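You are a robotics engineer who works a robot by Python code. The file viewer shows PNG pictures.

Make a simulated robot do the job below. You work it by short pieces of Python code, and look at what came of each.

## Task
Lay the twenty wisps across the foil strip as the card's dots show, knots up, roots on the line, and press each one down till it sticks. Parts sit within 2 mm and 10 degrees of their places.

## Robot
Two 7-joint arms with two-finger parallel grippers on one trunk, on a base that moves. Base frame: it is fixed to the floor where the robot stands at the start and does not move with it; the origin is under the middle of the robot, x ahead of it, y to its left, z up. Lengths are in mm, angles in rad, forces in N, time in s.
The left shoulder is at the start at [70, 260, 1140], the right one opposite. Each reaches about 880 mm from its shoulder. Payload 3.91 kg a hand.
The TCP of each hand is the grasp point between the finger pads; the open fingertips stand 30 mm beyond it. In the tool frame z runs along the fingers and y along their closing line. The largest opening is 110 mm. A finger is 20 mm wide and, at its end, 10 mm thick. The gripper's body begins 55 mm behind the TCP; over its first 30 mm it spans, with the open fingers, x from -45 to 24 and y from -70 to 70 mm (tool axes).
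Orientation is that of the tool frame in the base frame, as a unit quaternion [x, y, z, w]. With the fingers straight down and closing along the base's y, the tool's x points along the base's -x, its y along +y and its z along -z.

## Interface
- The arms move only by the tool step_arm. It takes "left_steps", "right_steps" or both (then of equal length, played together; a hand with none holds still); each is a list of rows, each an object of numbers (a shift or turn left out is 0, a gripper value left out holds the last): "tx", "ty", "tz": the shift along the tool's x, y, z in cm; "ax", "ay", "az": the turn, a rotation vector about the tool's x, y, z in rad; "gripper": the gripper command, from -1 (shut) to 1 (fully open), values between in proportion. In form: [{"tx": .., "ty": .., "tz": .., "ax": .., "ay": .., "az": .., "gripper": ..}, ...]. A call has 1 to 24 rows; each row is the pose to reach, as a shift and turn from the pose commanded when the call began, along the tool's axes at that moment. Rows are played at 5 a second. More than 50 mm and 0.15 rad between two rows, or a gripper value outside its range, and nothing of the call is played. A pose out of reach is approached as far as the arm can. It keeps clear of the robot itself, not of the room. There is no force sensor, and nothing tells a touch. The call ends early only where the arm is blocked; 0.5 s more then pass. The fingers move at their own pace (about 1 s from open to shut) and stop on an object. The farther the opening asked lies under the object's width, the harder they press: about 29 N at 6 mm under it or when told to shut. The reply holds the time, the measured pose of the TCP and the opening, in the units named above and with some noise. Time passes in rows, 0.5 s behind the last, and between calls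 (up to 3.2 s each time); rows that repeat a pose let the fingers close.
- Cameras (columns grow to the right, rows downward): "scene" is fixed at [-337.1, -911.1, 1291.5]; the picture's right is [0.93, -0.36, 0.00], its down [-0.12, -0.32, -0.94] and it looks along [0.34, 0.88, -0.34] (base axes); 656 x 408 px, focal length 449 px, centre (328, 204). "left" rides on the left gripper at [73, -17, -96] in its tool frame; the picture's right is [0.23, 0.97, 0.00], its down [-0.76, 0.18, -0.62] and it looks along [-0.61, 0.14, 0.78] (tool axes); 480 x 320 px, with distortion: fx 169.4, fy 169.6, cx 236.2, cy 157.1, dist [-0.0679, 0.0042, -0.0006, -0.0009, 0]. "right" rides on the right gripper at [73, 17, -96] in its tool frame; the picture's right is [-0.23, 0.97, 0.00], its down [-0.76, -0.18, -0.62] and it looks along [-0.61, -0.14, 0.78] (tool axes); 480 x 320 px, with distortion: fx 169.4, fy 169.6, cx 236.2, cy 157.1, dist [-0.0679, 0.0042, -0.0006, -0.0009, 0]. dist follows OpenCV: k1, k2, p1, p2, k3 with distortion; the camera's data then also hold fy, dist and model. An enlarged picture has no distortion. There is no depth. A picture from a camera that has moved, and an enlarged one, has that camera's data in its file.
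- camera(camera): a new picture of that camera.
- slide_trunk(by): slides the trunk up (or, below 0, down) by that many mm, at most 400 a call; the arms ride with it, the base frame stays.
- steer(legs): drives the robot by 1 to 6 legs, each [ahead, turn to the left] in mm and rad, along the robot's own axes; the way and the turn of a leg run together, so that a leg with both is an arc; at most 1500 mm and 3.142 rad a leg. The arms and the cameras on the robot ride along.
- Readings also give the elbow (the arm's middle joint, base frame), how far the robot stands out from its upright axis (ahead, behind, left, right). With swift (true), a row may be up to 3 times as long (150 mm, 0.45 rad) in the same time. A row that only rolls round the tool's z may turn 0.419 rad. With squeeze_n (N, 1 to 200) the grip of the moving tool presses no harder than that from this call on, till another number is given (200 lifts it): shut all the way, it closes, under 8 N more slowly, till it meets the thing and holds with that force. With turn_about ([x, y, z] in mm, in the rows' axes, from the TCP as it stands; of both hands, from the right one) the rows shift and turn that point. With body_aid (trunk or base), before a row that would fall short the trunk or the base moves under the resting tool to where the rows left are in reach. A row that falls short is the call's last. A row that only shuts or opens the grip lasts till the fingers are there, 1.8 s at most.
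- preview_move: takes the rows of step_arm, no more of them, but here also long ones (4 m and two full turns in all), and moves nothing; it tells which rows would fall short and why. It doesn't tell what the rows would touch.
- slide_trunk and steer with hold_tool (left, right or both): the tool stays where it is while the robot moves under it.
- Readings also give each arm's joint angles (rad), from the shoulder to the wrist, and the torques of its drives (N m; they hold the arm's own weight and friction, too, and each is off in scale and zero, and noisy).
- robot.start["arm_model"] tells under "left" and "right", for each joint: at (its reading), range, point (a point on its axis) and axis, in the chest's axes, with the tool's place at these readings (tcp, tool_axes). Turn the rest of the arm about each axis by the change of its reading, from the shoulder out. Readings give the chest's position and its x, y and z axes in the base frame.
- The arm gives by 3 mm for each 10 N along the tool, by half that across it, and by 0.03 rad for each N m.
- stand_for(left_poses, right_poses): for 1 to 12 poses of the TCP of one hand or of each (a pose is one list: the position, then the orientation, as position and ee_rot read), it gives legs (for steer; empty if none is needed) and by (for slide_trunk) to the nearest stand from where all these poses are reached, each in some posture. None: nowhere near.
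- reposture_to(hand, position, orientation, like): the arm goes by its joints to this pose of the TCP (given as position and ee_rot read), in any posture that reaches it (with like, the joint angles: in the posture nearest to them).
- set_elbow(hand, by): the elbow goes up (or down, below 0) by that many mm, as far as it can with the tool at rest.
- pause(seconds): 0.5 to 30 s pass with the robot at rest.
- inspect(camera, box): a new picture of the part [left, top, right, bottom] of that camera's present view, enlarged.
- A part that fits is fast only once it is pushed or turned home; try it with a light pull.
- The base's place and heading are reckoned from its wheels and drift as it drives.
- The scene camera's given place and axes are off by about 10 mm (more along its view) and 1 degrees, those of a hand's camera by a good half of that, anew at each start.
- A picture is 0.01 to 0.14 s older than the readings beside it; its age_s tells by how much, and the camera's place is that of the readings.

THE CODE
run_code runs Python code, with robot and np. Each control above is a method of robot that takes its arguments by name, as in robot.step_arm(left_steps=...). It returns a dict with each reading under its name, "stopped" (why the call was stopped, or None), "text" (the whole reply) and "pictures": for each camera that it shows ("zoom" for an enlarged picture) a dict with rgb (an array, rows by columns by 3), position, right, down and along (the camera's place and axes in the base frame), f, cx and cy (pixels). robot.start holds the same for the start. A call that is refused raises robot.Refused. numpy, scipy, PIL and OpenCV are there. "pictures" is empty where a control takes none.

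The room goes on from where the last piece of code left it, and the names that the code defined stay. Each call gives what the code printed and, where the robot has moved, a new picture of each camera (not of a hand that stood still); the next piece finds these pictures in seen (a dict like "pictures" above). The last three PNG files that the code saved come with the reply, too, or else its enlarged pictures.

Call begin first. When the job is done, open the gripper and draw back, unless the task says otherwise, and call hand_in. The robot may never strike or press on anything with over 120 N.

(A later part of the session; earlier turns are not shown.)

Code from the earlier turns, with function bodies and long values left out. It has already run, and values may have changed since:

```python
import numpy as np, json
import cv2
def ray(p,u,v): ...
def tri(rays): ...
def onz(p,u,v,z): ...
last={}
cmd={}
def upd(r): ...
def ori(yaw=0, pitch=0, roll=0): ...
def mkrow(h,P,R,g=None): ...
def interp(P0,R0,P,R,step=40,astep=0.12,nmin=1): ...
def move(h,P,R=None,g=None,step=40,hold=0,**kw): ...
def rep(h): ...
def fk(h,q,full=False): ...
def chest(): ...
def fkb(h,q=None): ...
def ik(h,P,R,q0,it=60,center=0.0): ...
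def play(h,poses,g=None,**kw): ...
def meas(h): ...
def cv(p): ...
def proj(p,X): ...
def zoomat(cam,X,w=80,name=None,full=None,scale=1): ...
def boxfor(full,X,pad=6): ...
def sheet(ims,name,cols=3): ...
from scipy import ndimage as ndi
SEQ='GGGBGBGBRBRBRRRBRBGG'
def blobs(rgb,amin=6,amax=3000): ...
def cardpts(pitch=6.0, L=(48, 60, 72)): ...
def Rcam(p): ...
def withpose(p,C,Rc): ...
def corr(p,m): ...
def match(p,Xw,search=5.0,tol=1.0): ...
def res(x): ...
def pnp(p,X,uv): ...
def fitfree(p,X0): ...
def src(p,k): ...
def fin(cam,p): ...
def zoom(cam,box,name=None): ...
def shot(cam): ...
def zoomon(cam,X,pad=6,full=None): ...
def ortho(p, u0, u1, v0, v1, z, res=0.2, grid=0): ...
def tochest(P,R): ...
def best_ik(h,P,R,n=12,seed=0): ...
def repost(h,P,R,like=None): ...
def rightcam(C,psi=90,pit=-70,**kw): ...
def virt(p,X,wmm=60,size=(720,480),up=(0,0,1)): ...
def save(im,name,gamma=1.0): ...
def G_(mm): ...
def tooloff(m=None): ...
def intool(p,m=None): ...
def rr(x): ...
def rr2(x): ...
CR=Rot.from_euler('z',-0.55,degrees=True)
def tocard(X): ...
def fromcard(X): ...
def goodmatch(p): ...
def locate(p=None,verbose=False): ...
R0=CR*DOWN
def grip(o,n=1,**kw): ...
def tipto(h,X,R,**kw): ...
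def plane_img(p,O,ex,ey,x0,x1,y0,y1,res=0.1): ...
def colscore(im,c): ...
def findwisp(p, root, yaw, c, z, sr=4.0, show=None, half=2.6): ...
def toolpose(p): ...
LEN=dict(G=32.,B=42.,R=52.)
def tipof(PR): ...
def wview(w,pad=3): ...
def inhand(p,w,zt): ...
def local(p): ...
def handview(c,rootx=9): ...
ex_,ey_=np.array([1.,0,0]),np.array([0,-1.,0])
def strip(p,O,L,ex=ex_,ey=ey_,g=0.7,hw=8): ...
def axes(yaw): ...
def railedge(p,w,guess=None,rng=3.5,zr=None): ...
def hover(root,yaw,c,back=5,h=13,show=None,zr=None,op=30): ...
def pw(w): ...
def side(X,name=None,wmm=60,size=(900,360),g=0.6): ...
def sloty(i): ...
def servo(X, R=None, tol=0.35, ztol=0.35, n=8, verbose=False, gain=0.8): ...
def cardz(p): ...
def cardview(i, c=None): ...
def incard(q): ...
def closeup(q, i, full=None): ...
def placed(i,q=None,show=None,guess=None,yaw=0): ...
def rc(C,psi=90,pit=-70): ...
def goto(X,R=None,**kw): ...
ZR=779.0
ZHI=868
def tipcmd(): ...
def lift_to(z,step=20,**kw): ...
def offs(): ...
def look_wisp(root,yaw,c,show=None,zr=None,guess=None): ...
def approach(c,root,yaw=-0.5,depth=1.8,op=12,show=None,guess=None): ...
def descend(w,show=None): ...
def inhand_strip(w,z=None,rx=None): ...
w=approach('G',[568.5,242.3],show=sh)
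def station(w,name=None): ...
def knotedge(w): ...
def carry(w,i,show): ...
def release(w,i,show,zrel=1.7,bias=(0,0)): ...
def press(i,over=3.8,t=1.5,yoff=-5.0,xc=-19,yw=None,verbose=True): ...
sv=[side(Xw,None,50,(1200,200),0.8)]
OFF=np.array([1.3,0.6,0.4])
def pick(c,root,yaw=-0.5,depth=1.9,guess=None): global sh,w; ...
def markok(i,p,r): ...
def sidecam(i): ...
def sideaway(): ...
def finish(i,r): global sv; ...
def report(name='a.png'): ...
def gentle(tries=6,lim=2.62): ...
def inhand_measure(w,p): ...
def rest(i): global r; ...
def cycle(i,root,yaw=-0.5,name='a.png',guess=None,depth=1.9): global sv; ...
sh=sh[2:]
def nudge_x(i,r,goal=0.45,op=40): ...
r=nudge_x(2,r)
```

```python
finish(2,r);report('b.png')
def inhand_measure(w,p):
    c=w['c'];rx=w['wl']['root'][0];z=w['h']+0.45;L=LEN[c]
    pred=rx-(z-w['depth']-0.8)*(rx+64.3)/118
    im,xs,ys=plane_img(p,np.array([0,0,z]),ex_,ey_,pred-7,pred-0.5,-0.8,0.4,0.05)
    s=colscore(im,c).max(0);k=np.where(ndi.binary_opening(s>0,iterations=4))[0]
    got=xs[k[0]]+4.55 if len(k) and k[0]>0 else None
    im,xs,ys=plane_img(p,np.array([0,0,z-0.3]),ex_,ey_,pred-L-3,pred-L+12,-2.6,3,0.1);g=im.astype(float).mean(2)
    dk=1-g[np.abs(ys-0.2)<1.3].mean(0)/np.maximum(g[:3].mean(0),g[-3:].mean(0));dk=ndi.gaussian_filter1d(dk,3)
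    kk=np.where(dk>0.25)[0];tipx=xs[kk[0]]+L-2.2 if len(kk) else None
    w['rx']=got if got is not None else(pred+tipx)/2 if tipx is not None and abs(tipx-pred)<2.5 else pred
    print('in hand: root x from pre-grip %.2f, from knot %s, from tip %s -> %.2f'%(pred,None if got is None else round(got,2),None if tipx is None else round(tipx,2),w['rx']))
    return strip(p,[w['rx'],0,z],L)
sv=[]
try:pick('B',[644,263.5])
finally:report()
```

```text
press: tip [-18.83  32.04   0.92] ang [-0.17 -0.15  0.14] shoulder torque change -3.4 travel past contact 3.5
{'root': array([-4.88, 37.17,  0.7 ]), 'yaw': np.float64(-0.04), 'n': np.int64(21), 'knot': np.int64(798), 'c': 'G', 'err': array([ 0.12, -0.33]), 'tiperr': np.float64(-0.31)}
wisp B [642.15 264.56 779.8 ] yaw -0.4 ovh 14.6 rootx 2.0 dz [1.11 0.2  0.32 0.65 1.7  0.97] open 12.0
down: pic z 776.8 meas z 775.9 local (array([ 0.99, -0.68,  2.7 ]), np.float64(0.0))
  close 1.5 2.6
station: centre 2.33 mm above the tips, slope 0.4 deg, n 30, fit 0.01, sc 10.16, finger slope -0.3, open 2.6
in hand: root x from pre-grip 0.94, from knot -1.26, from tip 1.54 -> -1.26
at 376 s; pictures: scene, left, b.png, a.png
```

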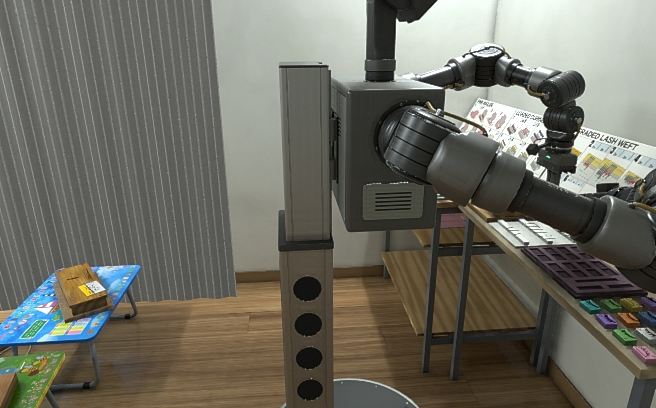

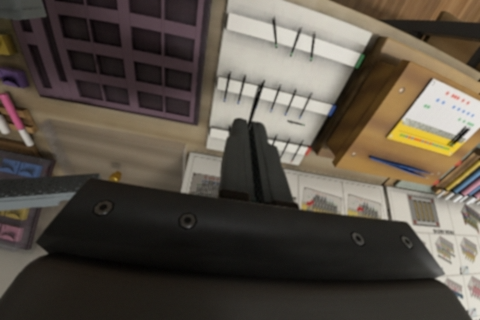

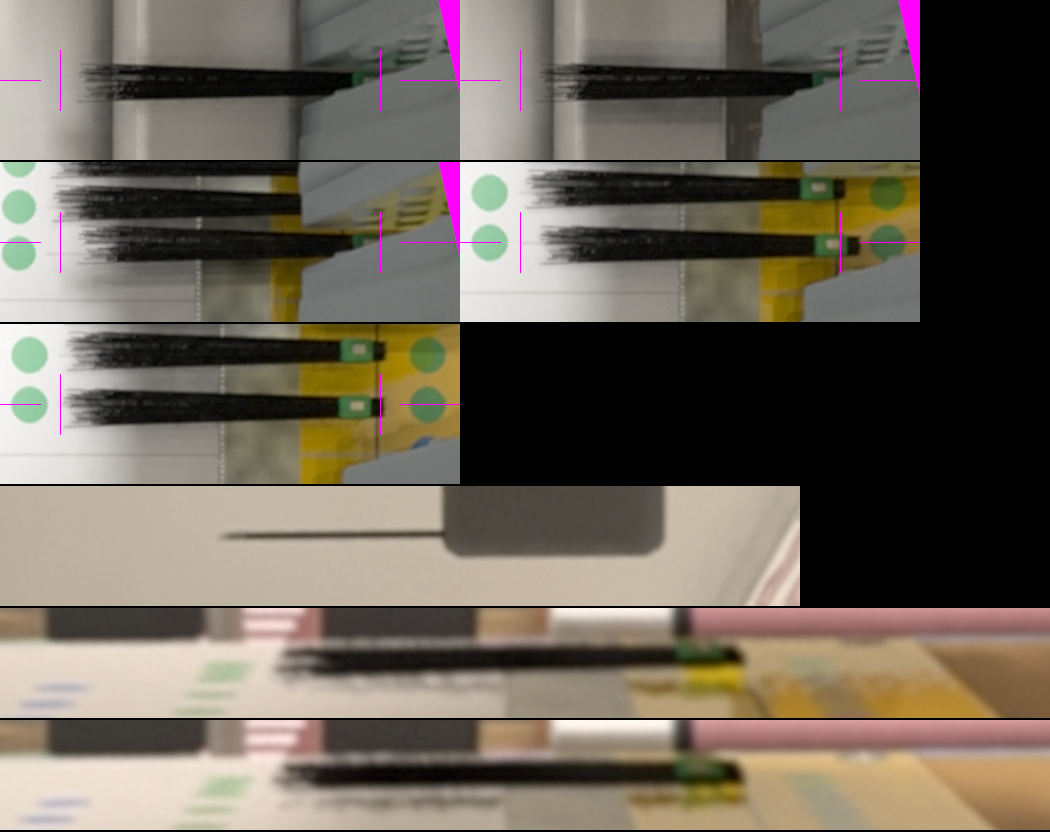

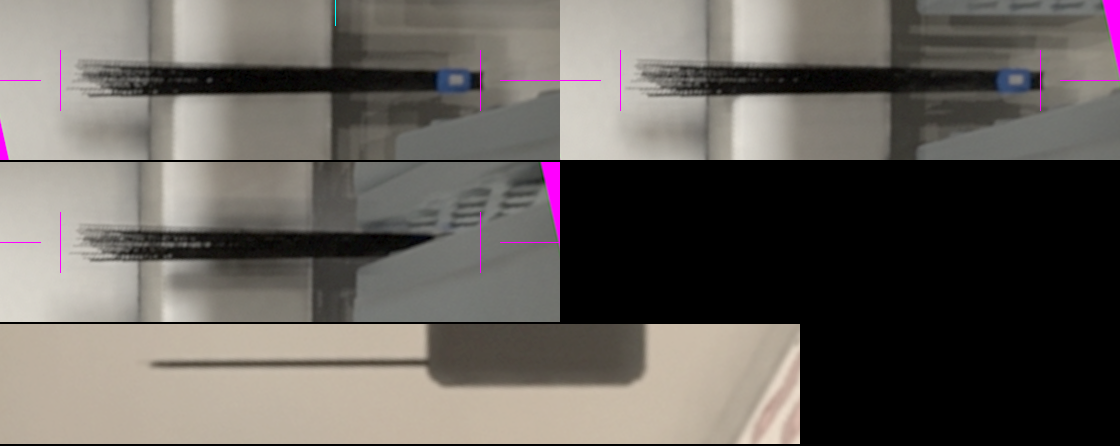

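```python
def darkmap(p,O,x0,x1,hw=3.2):
    im,xs,ys=plane_img(p,np.array(O,float),ex_,ey_,x0,x1,-hw,hw);g=im.astype(float).mean(2)
    bg=np.maximum(g[:5].mean(0),g[-5:].mean(0));return np.clip(1-g/bg,0,1).astype(np.float32)
def tipmatch(tm,p,rx,z,L):
    S=darkmap(p,[rx,0,z],-L-6,-L+16);res_=cv2.matchTemplate(S,tm,cv2.TM_SQDIFF);ky,kx=np.unravel_index(res_.argmin(),res_.shape)
    return rx+(kx*0.1-6+3),float(res_.min()/tm.size)
def template(p,wl,z):
    ex,ey=axes(wl['yaw']);L=LEN[wl['c']];O=wl['root'].copy();O[2]=z
    im,xs,ys=plane_img(p,O,ex,ey,-L-3,-L+11,-3.2,3.2);g=im.astype(float).mean(2)
    bg=np.maximum(g[:5].mean(0),g[-5:].mean(0));return np.clip(1-g/bg,0,1).astype(np.float32)[10:-10]
def inhand_measure(w,p,use=True):
    c=w['c'];rx=w['wl']['root'][0];z=w['h']+0.45;L=LEN[c]
    pred=rx-(z-w['depth']-0.8)*(rx+64.3)/118
    im,xs,ys=plane_img(p,np.array([0,0,z]),ex_,ey_,pred-7,pred-0.5,-0.8,0.4,0.05)
    s=colscore(im,c).max(0);k=np.where(ndi.binary_opening(s>0.1,iterations=4))[0]
    got=xs[k[0]]+4.4 if len(k) and k[0]>0 and pred<0 else None
    zt=z-0.1+np.tan(np.radians(w['slope']))*(pred-L+14)
    tx,e=tipmatch(w['tm'],p,pred,zt,L)
    if use:w['rx']=tx if got is None or abs(got-tx)>1.0 else(got+tx)/2
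    print('in hand: root x from pre-grip %.2f, from knot %s, from tip %.2f (fit %.3f) -> %.2f'%(pred,None if got is None else round(got,2),tx,e,w['rx']))
    return strip(p,[w['rx'],0,z],L)
def descend(w,show=None):
    tipto('left',w['T'],w['R'],hold=1,step=3)
    p=handview(w['c'],w['rootx']);wl=findwisp(p,[w['rootx'],0],0,w['c'],w['depth']+0.8,show=show)
    a,b=offs();print('down: pic z %.1f meas z %.1f'%((a+tipcmd())[2],(b+tipcmd())[2]),'local',None if wl is None else(wl['root'],round(wl['yaw'],1)))
    w['wl']=wl
    if wl:w['tm']=template(p,wl,w['depth']+0.8)
    return w
def carry(w,i,show):
    X=np.array([-5-w['rx'],sloty(i),0.])
    tipto('left',fromcard(X+[0,0,34]),R0,step=30)
    tipto('left',fromcard(X+[0,0,7])-OFF,R0,step=10,hold=1)
    rx=w['rx'];show.append(inhand_measure(w,handview(w['c'],w['rootx']),use=False))
w['tm']=template(w['p'],w,ZR+0.8)
inhand_measure(w,w['plift'])
try:rest(3)
finally:report()
```

```text
in hand: root x from pre-grip 0.94, from knot None, from tip 1.24 (fit 0.005) -> 1.24
in hand: root x from pre-grip 0.94, from knot None, from tip 1.34 (fit 0.012) -> 1.24
before release: err [-0.02  0.3   0.34] ang [-0.03 -0.07  0.05] n 34 open 2.6
after release: err [-0.11  0.25  0.32] open 10.6
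{'root': array([-5.12, 31.89,  0.7 ]), 'yaw': np.float64(-0.37), 'n': np.int64(31), 'knot': np.int64(488), 'c': 'B', 'err': array([-0.12, -0.61]), 'tiperr': np.float64(-0.33)}
white mark 0.78
press: tip [-19.18  27.09   1.11] ang [ 0.   -0.28  0.02] shoulder torque change -4.2 travel past contact 3.7
{'root': array([-5.24, 31.94,  0.7 ]), 'yaw': np.float64(-0.32), 'n': np.int64(31), 'knot': np.int64(479), 'c': 'B', 'err': array([-0.24, -0.56]), 'tiperr': np.float64(-0.32)}
at 399 s; pictures: scene, left, a.png
```

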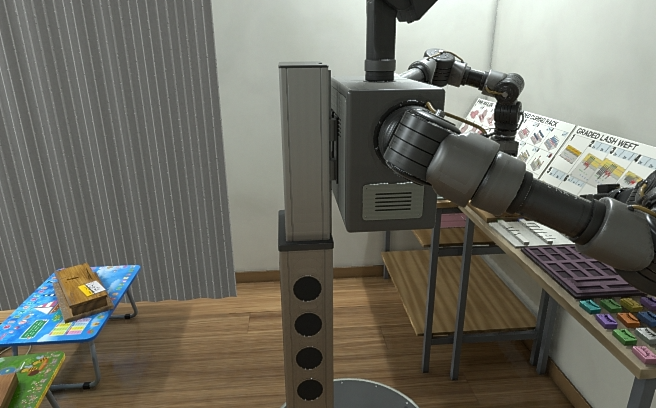

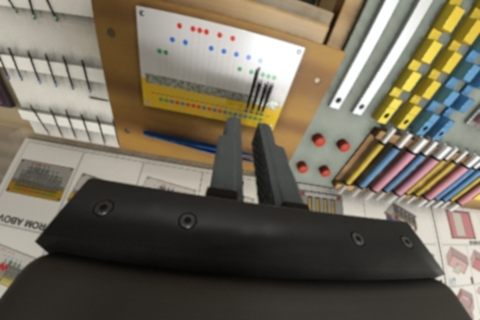

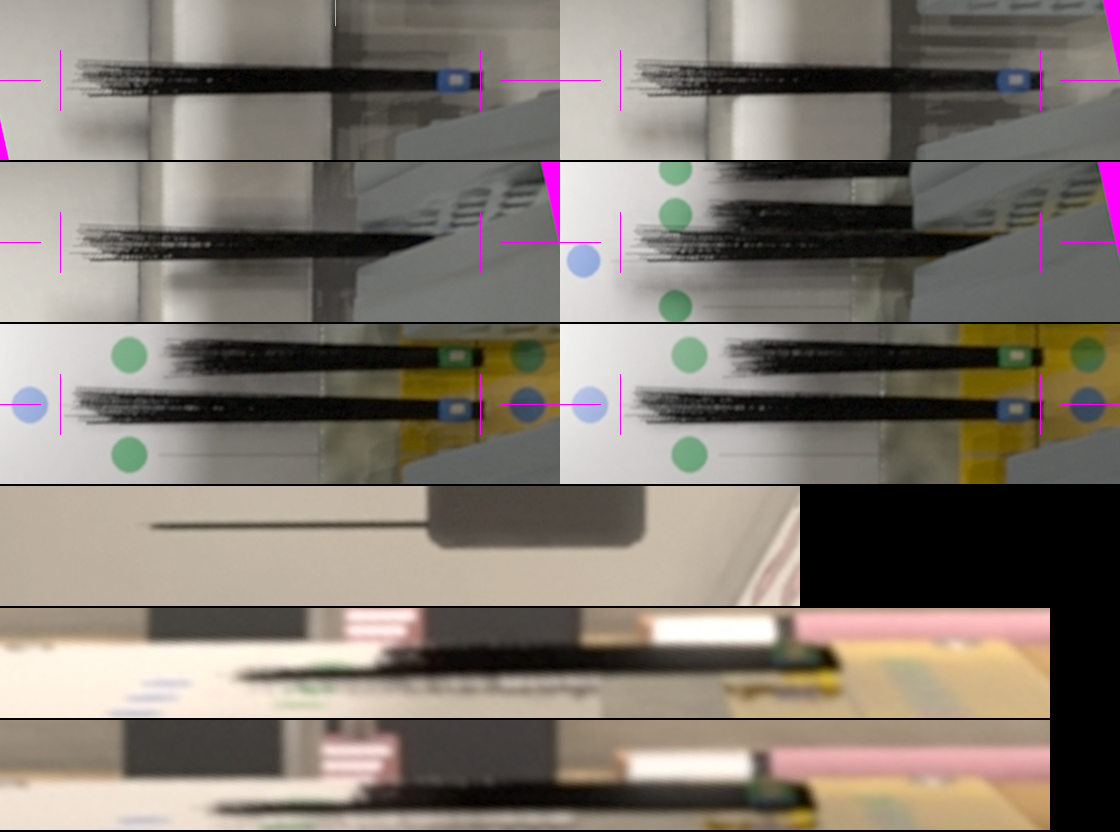

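```python
def rest(i):
    global r
    carry(w,i,sh);r=release(w,i,sh,bias=(0.0,0.05))
    assert r is not None and abs(r['err'][0])<1.1 and abs(r['err'][1])<1.0 and abs(r['tiperr'])<1.1,'landed off'
    m=markok(i,closeup(locate(),i),r);print('white mark',round(m,2));assert m>0.6,'no white mark'
    finish(i,r)
CLR=dict(G=2.0,B=4.0,R=6.0)
cycle(4,[568.5,196.3],name='a.png')
cycle(5,[643,241.5],name='b.png')
```

```text
== place 4 G
wisp G [568.53 197.17 779.8 ] yaw -0.4 ovh 9.3 rootx -2.8 dz [0.58 1.   1.59 0.59 2.45 0.84] open 11.9
down: pic z 776.6 meas z 776.4 local (array([-2.68,  0.11,  2.7 ]), np.float64(0.1))
  close 2.6 2.6
station: centre 3.14 mm above the tips, slope 0.6 deg, n 22, fit 0.00, sc 10.06, finger slope -0.2, open 2.6
in hand: root x from pre-grip -3.15, from knot -2.6, from tip -2.45 (fit 0.008) -> -2.52
in hand: root x from pre-grip -3.15, from knot -2.55, from tip -2.45 (fit 0.138) -> -2.52
before release: err [ 0.17 -0.04  0.39] ang [-0.32  0.11  0.1 ] n 32 open 2.7
after release: err [ 0.03 -0.05  0.35] open 9.3
{'root': array([-4.74, 27.47,  0.7 ]), 'yaw': np.float64(-0.49), 'n': np.int64(21), 'knot': np.int64(809), 'c': 'G', 'err': array([ 0.26, -0.03]), 'tiperr': np.float64(0.24)}
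white mark 0.63
press: tip [-19.53  23.05   1.03] ang [-0.07 -0.04  0.14] shoulder torque change -4.0 travel past contact 3.6
{'root': array([-4.9 , 27.45,  0.7 ]), 'yaw': np.float64(-0.67), 'n': np.int64(21), 'knot': np.int64(803), 'c': 'G', 'err': array([ 0.1 , -0.05]), 'tiperr': np.float64(0.32)}
== place 5 B
wisp B [641.34 241.93 779.8 ] yaw -0.3 ovh 14.5 rootx 0.7 dz [-1.07 -0.9   1.56  0.52 -0.44 -1.07] open 12.0
down: pic z 777.4 meas z 776.3 local (array([ 0.59, -0.67,  2.7 ]), np.float64(0.2))
  close 1.5 2.7
station: centre 0.97 mm above the tips, slope -0.3 deg, n 30, fit 0.01, sc 10.16, finger slope -0.3, open 2.7
in hand: root x from pre-grip 1.29, from knot None, from tip 0.69 (fit 0.003) -> 0.69
in hand: root x from pre-grip 1.29, from knot None, from tip 0.89 (fit 0.010) -> 0.69
before release: err [-0.07  0.09  0.36] ang [-0.31  0.19 -0.  ] n 32 open 2.7
after release: err [-0.04  0.13  0.35] open 9.2
{'root': array([-4.49, 22.59,  0.7 ]), 'yaw': np.float64(0.21), 'n': np.int64(31), 'knot': np.int64(419), 'c': 'B', 'err': array([0.51, 0.09]), 'tiperr': np.float64(-0.07)}
white mark 0.78
press: tip [-19.61  17.69   1.03] ang [-0.03 -0.16  0.07] shoulder torque change -3.7 travel past contact 3.6
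{'root': array([-4.68, 22.53,  0.7 ]), 'yaw': np.float64(0.18), 'n': np.int64(31), 'knot': np.int64(421), 'c': 'B', 'err': array([0.32, 0.03]), 'tiperr': np.float64(-0.1)}
at 470 s; pictures: scene, left, a.png, b.png
```

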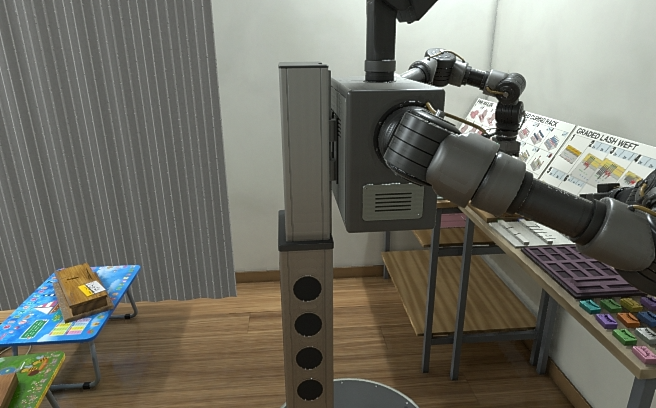

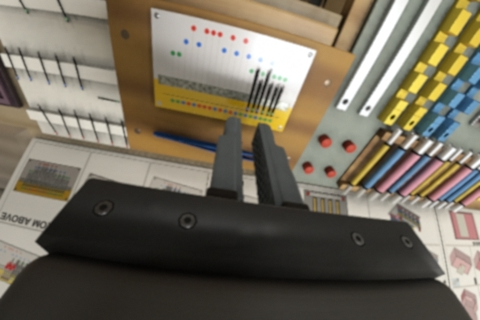

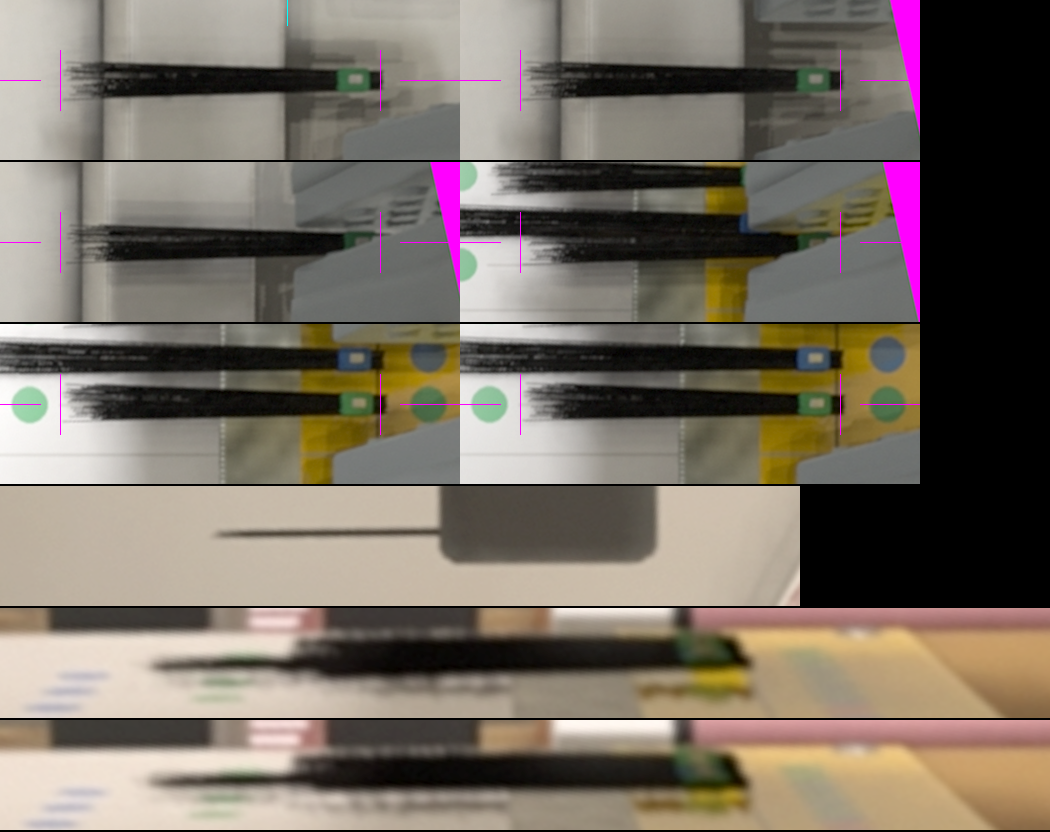

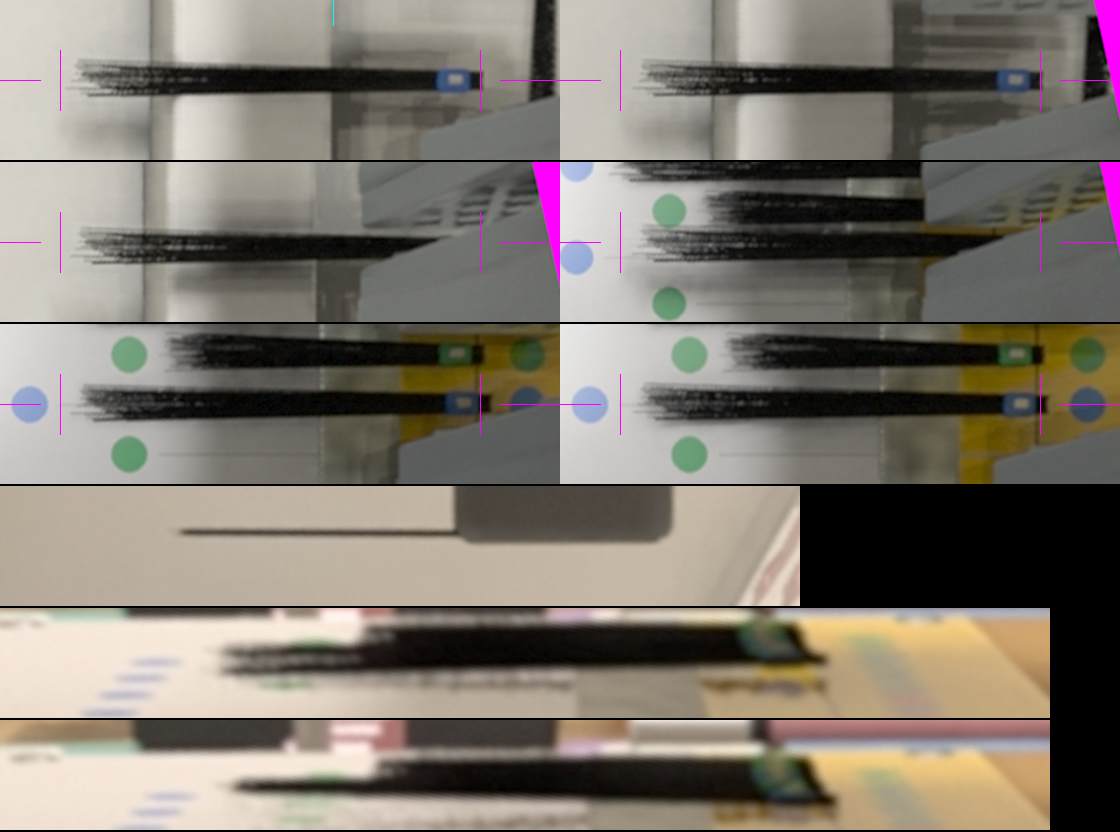

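```python
def straighten(c,root,yaw,guess,op=24,piv=None):
    global sh
    sh=[];piv=0.56*LEN[c] if piv is None else piv
    ex,ey=axes(yaw);pv=np.array([root[0],root[1],0])-piv*ex
    if tipcmd()[2]<ZHI-3 and np.hypot(*(tipcmd()[:2]-root))>25:lift_to(ZHI)
    if tipcmd()[2]>ZR+20:tipto('left',[root[0]+4,pv[1],ZHI],ori(-0.5),g=G_(op),step=40,squeeze_n=200)
    dz=[]
    for h in(14,7):
        tipto('left',[root[0]+4,pv[1],ZR+h],ori(-0.5),g=G_(op),step=25,hold=2,squeeze_n=200)
        w=look_wisp(root,yaw,c,sh,guess=guess);assert w is not None;pw(w);dz+=[w['d'][2],w['dm'][2]+0.6]
    ex,ey=axes(w['yaw']);pv=w['root']-piv*ex
    T=np.array([w['root'][0]-w['ovh']+2.2+10,pv[1],0])-w['d'];T[2]=ZR-2.5-np.mean(dz);print('pivot',pv,'T',T)
    tipto('left',[T[0],T[1],ZR+4],ori(-0.5),hold=1);tipto('left',T,ori(-0.5),hold=1,step=3)
    return w,pv
w,pv=straighten('G',[567.2,222.4],18,8)
p=shot('left');p=zoom('left',[205,85,305,152]);save(cv2.resize(p['rgb'],None,fx=2,fy=2),'a.png',0.7);sheet(sh,'b.png',2)
```

```text
{'root': array([567.35, 221.89, 779.8 ]), 'yaw': np.float64(18.19), 'n': np.int64(20), 'knot': np.int64(899), 'c': 'G', 'd': array([-0.8 ,  0.09,  0.07]), 'dm': array([-1.21,  1.38,  0.1 ]), 'ovh': np.float64(8.8), 'es': np.float64(0.04)}
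{'root': array([567.54, 224.65, 779.8 ]), 'yaw': np.float64(18.37), 'n': np.int64(20), 'knot': np.int64(925), 'c': 'G', 'd': array([-0.25,  2.68,  1.37]), 'dm': array([-1.5 ,  1.31,  0.3 ]), 'ovh': np.float64(8.1), 'es': np.float64(0.16)}
pivot [550.53 219.01 779.8 ] T [571.89 216.33 775.74]
at 476 s; pictures: scene, left, a.png, b.png
```

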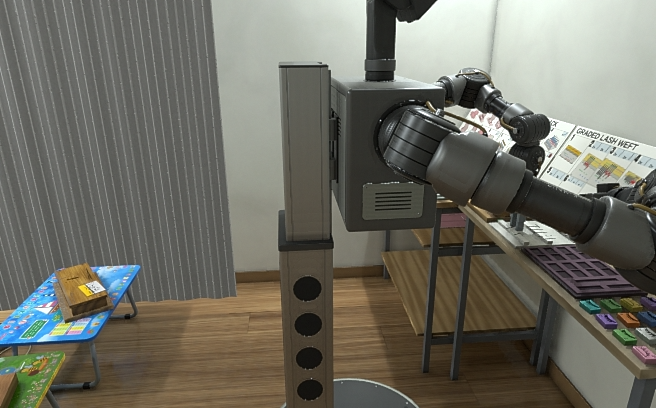

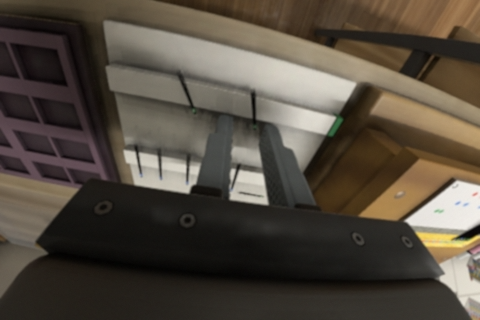

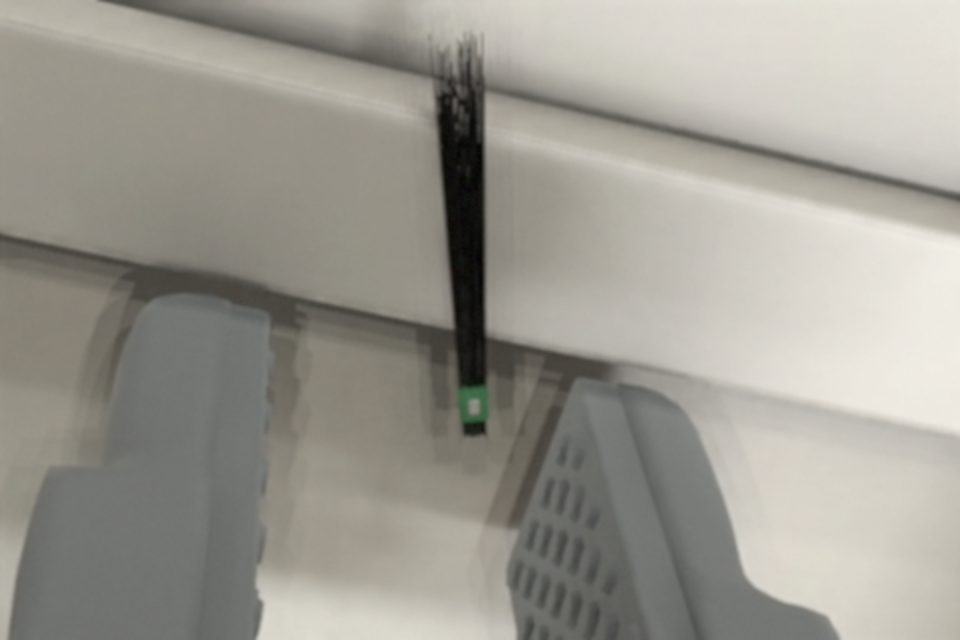

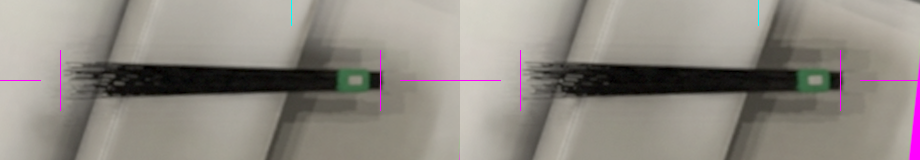

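```python
def swing(c,steps=(16,11,7,3.2)):
    for o in steps:
        grip(o,squeeze_n=3);upd(robot.pause(seconds=0.5));print(o,last['left_opening'],end='; ')
    grip(12,squeeze_n=200)
    p=handview(c,-3);wl=findwisp(p,[-3.5,0],0,c,3.3,sr=5,show=sh);pw(wl)
    lift_to(ZR+10,step=4,hold=1)
    P,R=toolpose(shot('left'));return tipof((P,R))[:2]+wl['root'][:2],wl['yaw']-0.5
root,yw=swing('G');print(root,yw);sheet(sh,'b.png',2)
```

```text
16 15.8; 11 10.2; 7 6.4; 3.2 2.7; {'root': array([-5.03, -0.41,  3.3 ]), 'yaw': np.float64(0.11), 'n': np.int64(21), 'knot': np.int64(948), 'c': 'G'}
[566.65 218.26] -0.39072704864571894
at 483 s; pictures: scene, left, b.png
```

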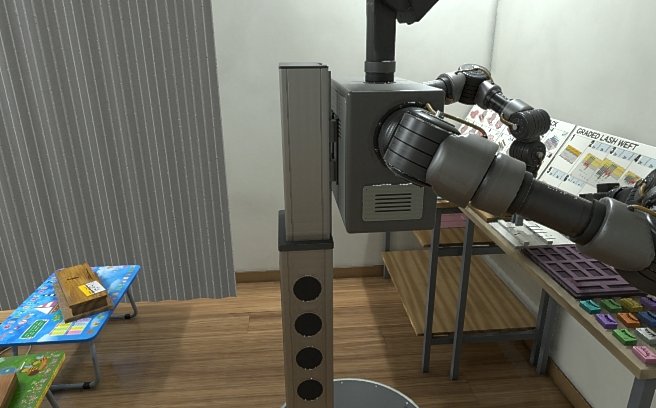

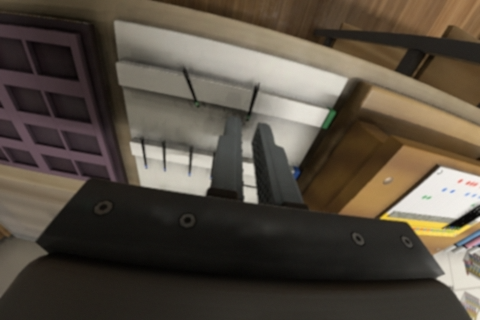

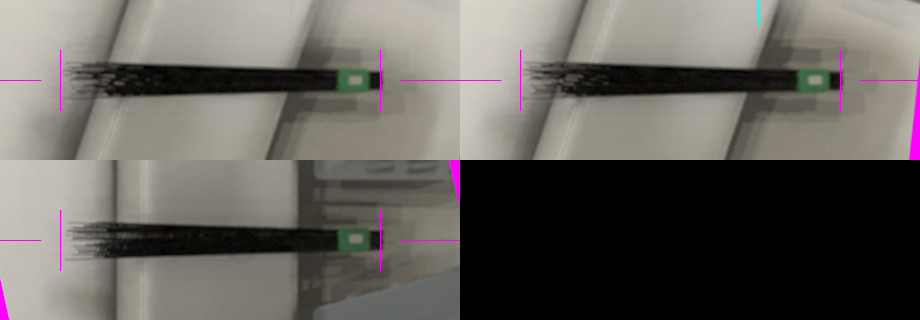

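```python
cycle(6,root,name='a.png',guess=8.5)
cycle(7,[643,218.5],name='b.png')
```

```text
== place 6 G
wisp G [566.9  217.67 779.8 ] yaw -0.4 ovh 7.9 rootx -4.1 dz [1.28 0.9  1.1  1.19 1.62 1.32] open 11.6
down: pic z 777.6 meas z 775.1 local (array([-2.94, -1.05,  2.7 ]), np.float64(0.1))
  close 2.5 2.5
station: centre 2.49 mm above the tips, slope 0.7 deg, n 22, fit 0.01, sc 10.11, finger slope -0.0, open 2.5
in hand: root x from pre-grip -3.06, from knot -3.61, from tip -3.36 (fit 0.007) -> -3.49
in hand: root x from pre-grip -3.06, from knot -3.56, from tip -3.36 (fit 0.098) -> -3.49
before release: err [-0.1   0.01  0.07] ang [-0.1   0.04  0.1 ] n 31 open 2.5
after release: err [-0.9   0.02  0.38] open 9.0
{'root': array([-3.81, 17.5 ,  0.7 ]), 'yaw': np.float64(-0.24), 'n': np.int64(21), 'knot': np.int64(783), 'c': 'G', 'err': array([ 1.19, -0.  ]), 'tiperr': np.float64(0.13)}
Traceback (most recent call last):
  File "code69", line 1, in <module>
    cycle(6,root,name='a.png',guess=8.5)
    ~~~~~^^^^^^^^^^^^^^^^^^^^^^^^^^^^^^^
  File "code62", line 31, in cycle
    try:pick(SEQ[i],root,yaw,depth=depth,guess=guess);rest(i)
                                                      ~~~~^^^
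  File "code66", line 4, in rest
    assert r is not None and abs(r['err'][0])<1.1 and abs(r['err'][1])<1.0 and abs(r['tiperr'])<1.1,'landed off'
           ^^^^^^^^^^^^^^^^^^^^^^^^^^^^^^^^^^^^^^^^^^^^^^^^^^^^^^^^^^^^^^^^^^^^^^^^^^^^^^^^^^^^^^^^
AssertionError: landed off
at 504 s; pictures: scene, left, a.png
```

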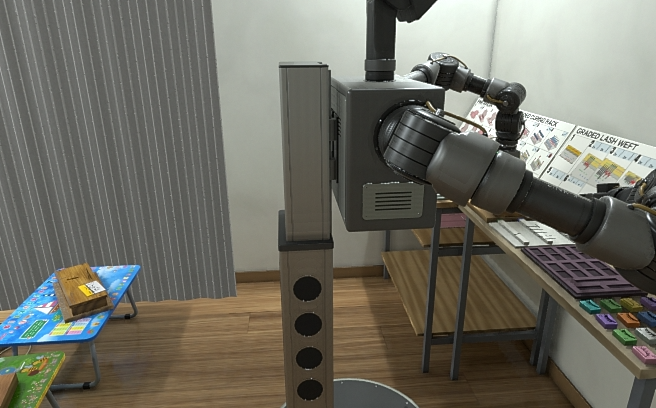

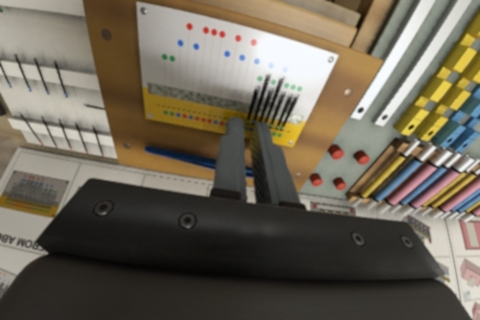

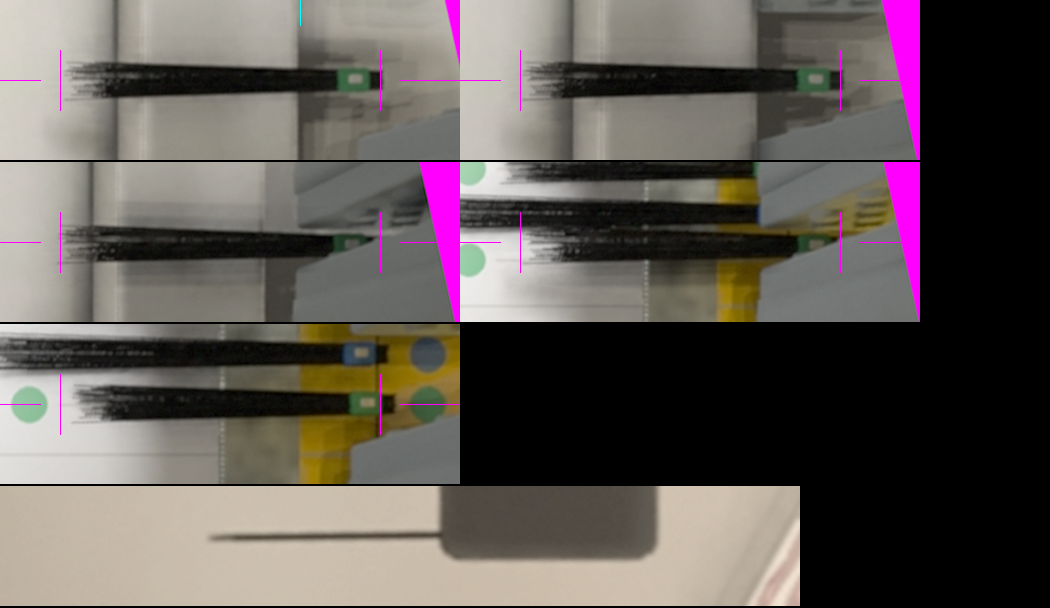

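```python
r=nudge_x(6,r,goal=0.55,op=48)
assert abs(r['err'][0])<1.0 and abs(r['err'][1])<0.9 and abs(r['tiperr'])<1.0
finish(6,r);report('a.png')
def release(w,i,show,zrel=2.2,bias=(0,0)):
    X=np.array([-5-w['rx']+bias[0],sloty(i)+0.25+bias[1],0.])
    q=servo(X+[0,0,4.5],R0,0.6,0.7)
    move('left',cmd['left'][0]+CR.apply(q['e']*0.7+[0,0,zrel-4.5]),hold=1)
    for k in range(12):
        q=locate();t=tocard(q['tip']);e=X-t
        if t[2]<1.45 and np.abs(e[:2]).max()<0.42:break
        if np.abs(e[:2]).max()<0.35:move('left',cmd['left'][0]+[0,0,-(t[2]-0.9)],hold=1)
        else:
            if t[2]<1.5:move('left',cmd['left'][0]+[0,0,1.3])
            move('left',cmd['left'][0]+CR.apply([0.8*e[0],0.8*e[1],0 if t[2]<1.5 else 0.7*(1.9-t[2])]),hold=1)
    q=locate();e=X-tocard(q['tip']);print('before release: tries',k,'err',e,'ang',q['ang'],'n',q['n'],'open',last['left_opening'])
    assert np.abs(e[:2]).max()<0.8 and -e[2]<2.5,'not lined up'
    grip(10,squeeze_n=200);q=locate();print('after release: err',X-tocard(q['tip']),'open',last['left_opening'])
    move('left',cmd['left'][0]+[0,0,6.5],hold=1,step=3)
    r=placed(i,None,show);pw(r);return r
```

```text
edge x -2.23 z 0.65 (array([ 1.19, -0.12]), np.float64(-0.5))
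  edge x -2.22 z 0.02 (array([ 1.22, -0.09]), np.float64(-0.5))
  edge x -2.23 z 0.02 (array([ 1.2 , -0.08]), np.float64(-0.5))
  edge x -2.23 z -0.02 (array([ 1.23, -0.12]), np.float64(-0.5))
  edge x -2.23 z 0.02 (array([ 1.24, -0.1 ]), np.float64(-0.6))
  edge x -2.73 z 0.01 (array([ 1.18, -0.08]), np.float64(-0.5))
  edge x -3.00 z 0.03 (array([ 1.22, -0.08]), np.float64(-0.5))
  edge x -3.07 z 0.03 (array([ 1.22, -0.1 ]), np.float64(-0.5))
  edge x -3.09 z 0.02 (array([ 1.22, -0.08]), np.float64(-0.5))
  edge x -3.09 z -0.03 (array([ 1.23, -0.1 ]), np.float64(-0.6))
  edge x -6.19 z 0.02 (array([-1.67,  0.05]), np.float64(0.0))
{'root': array([-6.86, 17.54,  0.7 ]), 'yaw': np.float64(0.03), 'n': np.int64(21), 'knot': np.int64(835), 'c': 'G', 'err': array([-1.86,  0.04]), 'tiperr': np.float64(0.02)}
Traceback (most recent call last):
  File "code70", line 2, in <module>
    assert abs(r['err'][0])<1.0 and abs(r['err'][1])<0.9 and abs(r['tiperr'])<1.0
           ^^^^^^^^^^^^^^^^^^^^^^^^^^^^^^^^^^^^^^^^^^^^^^^^^^^^^^^^^^^^^^^^^^^^^^
AssertionError
at 517 s; pictures: scene, left, b.png
```

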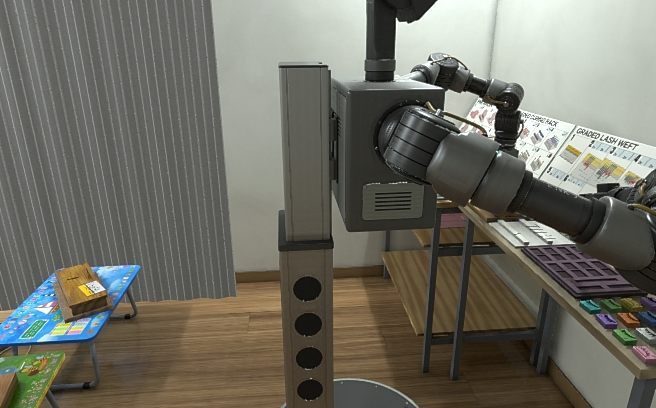

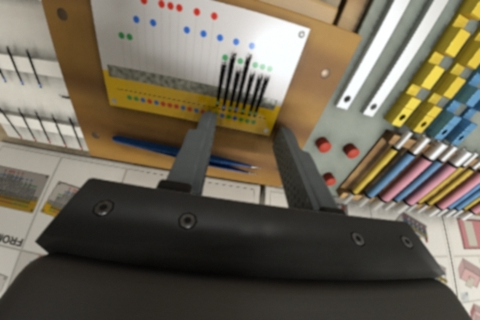

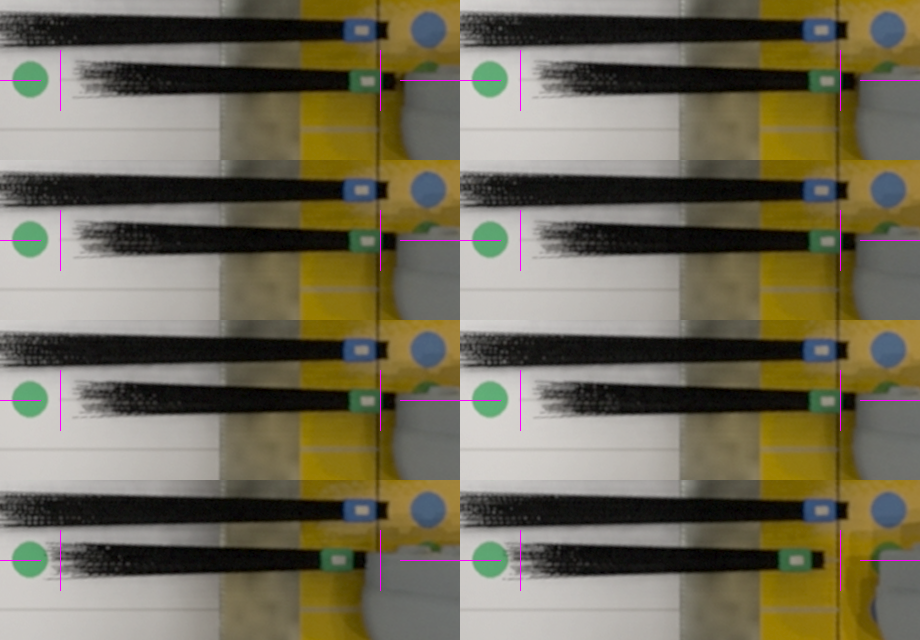

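```python
def stroke(X0,X1,R=None,over=0.35):
    # set the tips down at X0 (card frame), slide them to X1 and no farther, come back and lift
    R=R0 if R is None else R
    X0=np.array(X0,float);X1=np.array(X1,float);A=X0+[0,0,2.6];goto(A+[0,0,1.5],R);ofs=[]
    for k in range(6):
        q=locate();t=tocard(q['tip']);ofs.append(t-tocard(tipcmd()))
        if k>=2 and np.abs(t-A).max()<0.55:break
        tipto('left',fromcard(A-np.mean(ofs,0)),R,hold=1)
    o=np.mean(ofs,0)
    tipto('left',fromcard(X0-o-[0,0,over]),R,hold=1,step=1.5);t0=tocard(locate()['tip'])
    dz=max(0,t0[2]-X0[2]-0.1)
    tipto('left',fromcard(X1-o-[0,0,over+dz]),R,hold=2,step=0.7);q=locate();t1=tocard(q['tip'])
    print('  stroke: down at',t0,'ended at',t1,'goal',X1)
    d=(X0-X1)/np.linalg.norm(X0-X1)
    tipto('left',fromcard(X1-o+d*2.0+[0,0,0.6]),R);lift_to(tipcmd()[2]+4,step=2,hold=1)
    return t1
def release(w,i,show,zrel=2.2,bias=(0,0)):
    X=np.array([-5-w['rx']+bias[0],sloty(i)+0.25+bias[1],0.])
    q=servo(X+[0,0,4.5],R0,0.6,0.7)
    move('left',cmd['left'][0]+CR.apply(q['e']*0.7+[0,0,zrel-4.5]),hold=1)
    for k in range(12):
        q=locate();t=tocard(q['tip']);e=X-t
        if t[2]<1.45 and np.abs(e[:2]).max()<0.42:break
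        if np.abs(e[:2]).max()<0.35:move('left',cmd['left'][0]+[0,0,-(t[2]-0.9)],hold=1)
        else:
            if t[2]<1.5:move('left',cmd['left'][0]+[0,0,1.3])
            move('left',cmd['left'][0]+CR.apply([0.8*e[0],0.8*e[1],0 if t[2]<1.5 else 0.7*(1.9-t[2])]),hold=1)
    q=locate();e=X-tocard(q['tip']);print('before release: tries',k,'err',e,'ang',q['ang'],'n',q['n'],'open',last['left_opening'])
    assert np.abs(e[:2]).max()<0.8 and -e[2]<2.5,'not lined up'
    grip(10,squeeze_n=200);q=locate();print('after release: err',X-tocard(q['tip']),'open',last['left_opening'])
    move('left',cmd['left'][0]+[0,0,6.5],hold=1,step=3)
    r=placed(i,None,show);pw(r);return r
grip(90,squeeze_n=200);op=last['left_opening'];s_=[]
tipx=r['root'][0]-32;yc=r['root'][1]+1.0+op/2
goto([tipx-13,yc,7]);q=locate(verbose=True);pw(placed(6,q,s_,guess=r['root'][:2]))
t1=stroke([tipx-10.5-1.8,yc,0],[tipx-10.5+1.3,yc,0])
r=placed(6,None,s_,guess=r['root'][:2]+[1,0]);pw(r);sheet([cv2.resize(i,None,fx=2,fy=2) for i in s_],'a.png',1)
```

```text
tip(card) [-51.79  63.06   7.49] ang [-0.11  0.07  0.07] n 27 rms 0.03 | -cmd [1.2  1.15 0.43] -meas [ 0.59 -0.48  1.19] -pic [ 0.44 -1.07 -0.65]
{'root': array([-6.67, 17.52,  0.7 ]), 'yaw': np.float64(-0.26), 'n': np.int64(21), 'knot': np.int64(894), 'c': 'G', 'err': array([-1.67,  0.02]), 'tiperr': np.float64(0.17)}
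  stroke: down at [-51.33  63.59   0.19] ended at [-48.52  62.53   0.01] goal [-48.06  63.59   0.  ]
{'root': array([-6.57, 17.46,  0.7 ]), 'yaw': np.float64(-0.24), 'n': np.int64(21), 'knot': np.int64(891), 'c': 'G', 'err': array([-1.57, -0.04]), 'tiperr': np.float64(0.09)}
at 525 s; pictures: scene, left, a.png
```

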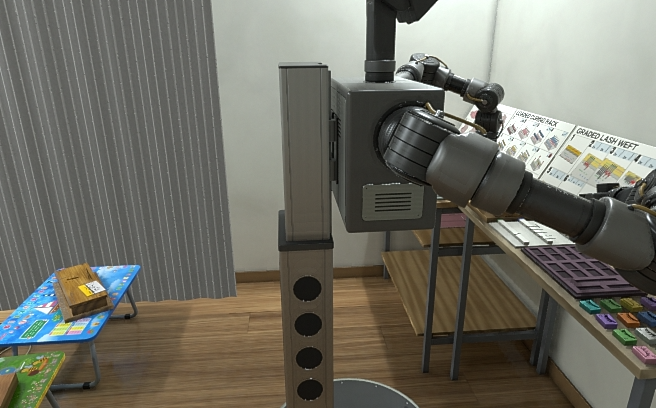

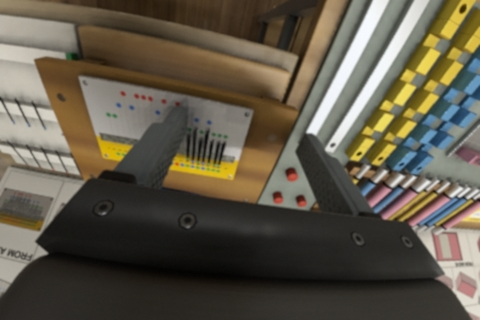

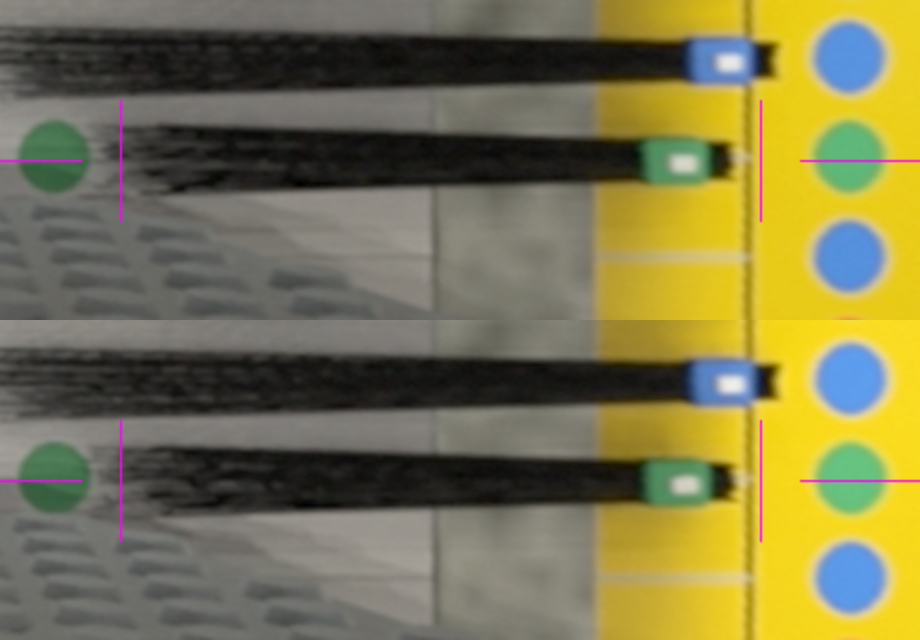

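```python
s_=[]
t1=stroke([-50.6,yc+0.3,0],[-46.55,yc+0.3,0])
goto([-3,sloty(6),9]);grip(12)
r=placed(6,None,s_);pw(r);sheet([cv2.resize(i,None,fx=2,fy=2) for i in s_],'a.png',1)
```

```text
stroke: down at [-50.46  64.35   0.78] ended at [-47.88  64.64  -0.19] goal [-46.55  63.89   0.  ]
{'root': array([-6.33, 17.59,  0.7 ]), 'yaw': np.float64(-0.0), 'n': np.int64(21), 'knot': np.int64(808), 'c': 'G', 'err': array([-1.33,  0.09]), 'tiperr': np.float64(0.1)}
at 533 s; pictures: scene, left, a.png
```

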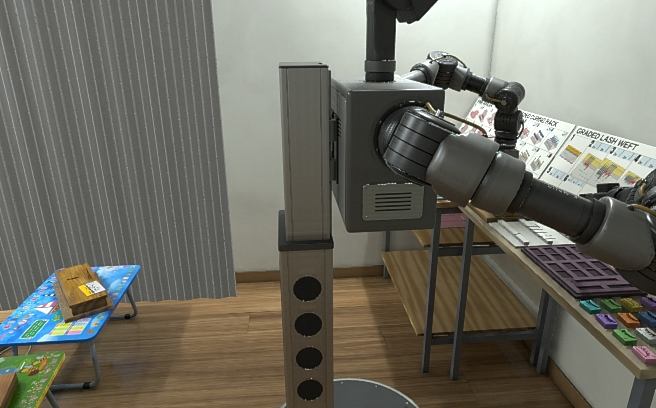

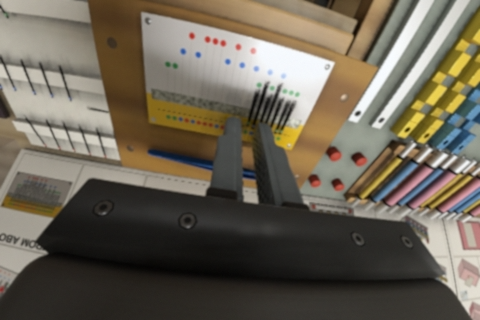

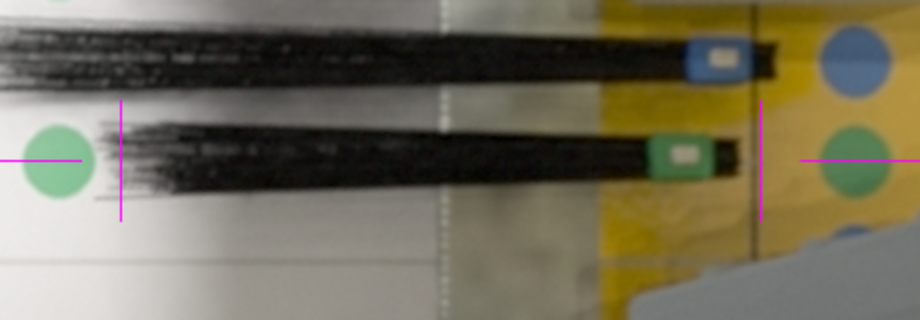

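```python
def stroke(X0,X1,R=None,over=0.3):
    R=R0 if R is None else R
    X0=np.array(X0,float);X1=np.array(X1,float);A=X0+[0,0,2.6];goto(A+[0,0,1.5],R);ofs=[]
    for k in range(6):
        q=locate();t=tocard(q['tip']);ofs.append(t-tocard(tipcmd()))
        if k>=2 and np.abs(t-A).max()<0.55:break
        tipto('left',fromcard(A-np.mean(ofs,0)),R,hold=1)
    o=np.mean(ofs,0);d=(X0-X1)/np.linalg.norm(X0-X1)
    for k in range(4):
        tipto('left',fromcard(X0-o-[0,0,over]),R,hold=1,step=1.5);t0=tocard(locate()['tip'])
        if t0[2]<X0[2]+0.25:break
        over+=0.3
    for k in range(5):
        tipto('left',fromcard(X1-o-[0,0,over]),R,hold=2,step=0.7);q=locate();t1=tocard(q['tip'])
        print('  stroke: down at',t0,'ended at',t1,'goal',X1)
        if (t1-X1)@d<0.4 or t1[2]>X0[2]+0.3:break
        over-=0.25
    tipto('left',fromcard(X1-o+d*2.0+[0,0,0.6]),R);lift_to(tipcmd()[2]+4,step=2,hold=1)
    return t1
grip(90);s_=[]
t1=stroke([-50.2,yc,0],[-46.4,yc,0])
goto([-3,sloty(6),9]);grip(12)
r=placed(6,None,s_);pw(r);sheet([cv2.resize(i,None,fx=2,fy=2) for i in s_],'a.png',1)
```

```text
stroke: down at [-49.85  63.44  -0.1 ] ended at [-45.72  63.26  -0.13] goal [-46.4   63.59   0.  ]
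{'root': array([-4.18, 17.68,  0.7 ]), 'yaw': np.float64(0.22), 'n': np.int64(21), 'knot': np.int64(802), 'c': 'G', 'err': array([0.82, 0.18]), 'tiperr': np.float64(0.06)}
at 544 s; pictures: scene, a.png
```

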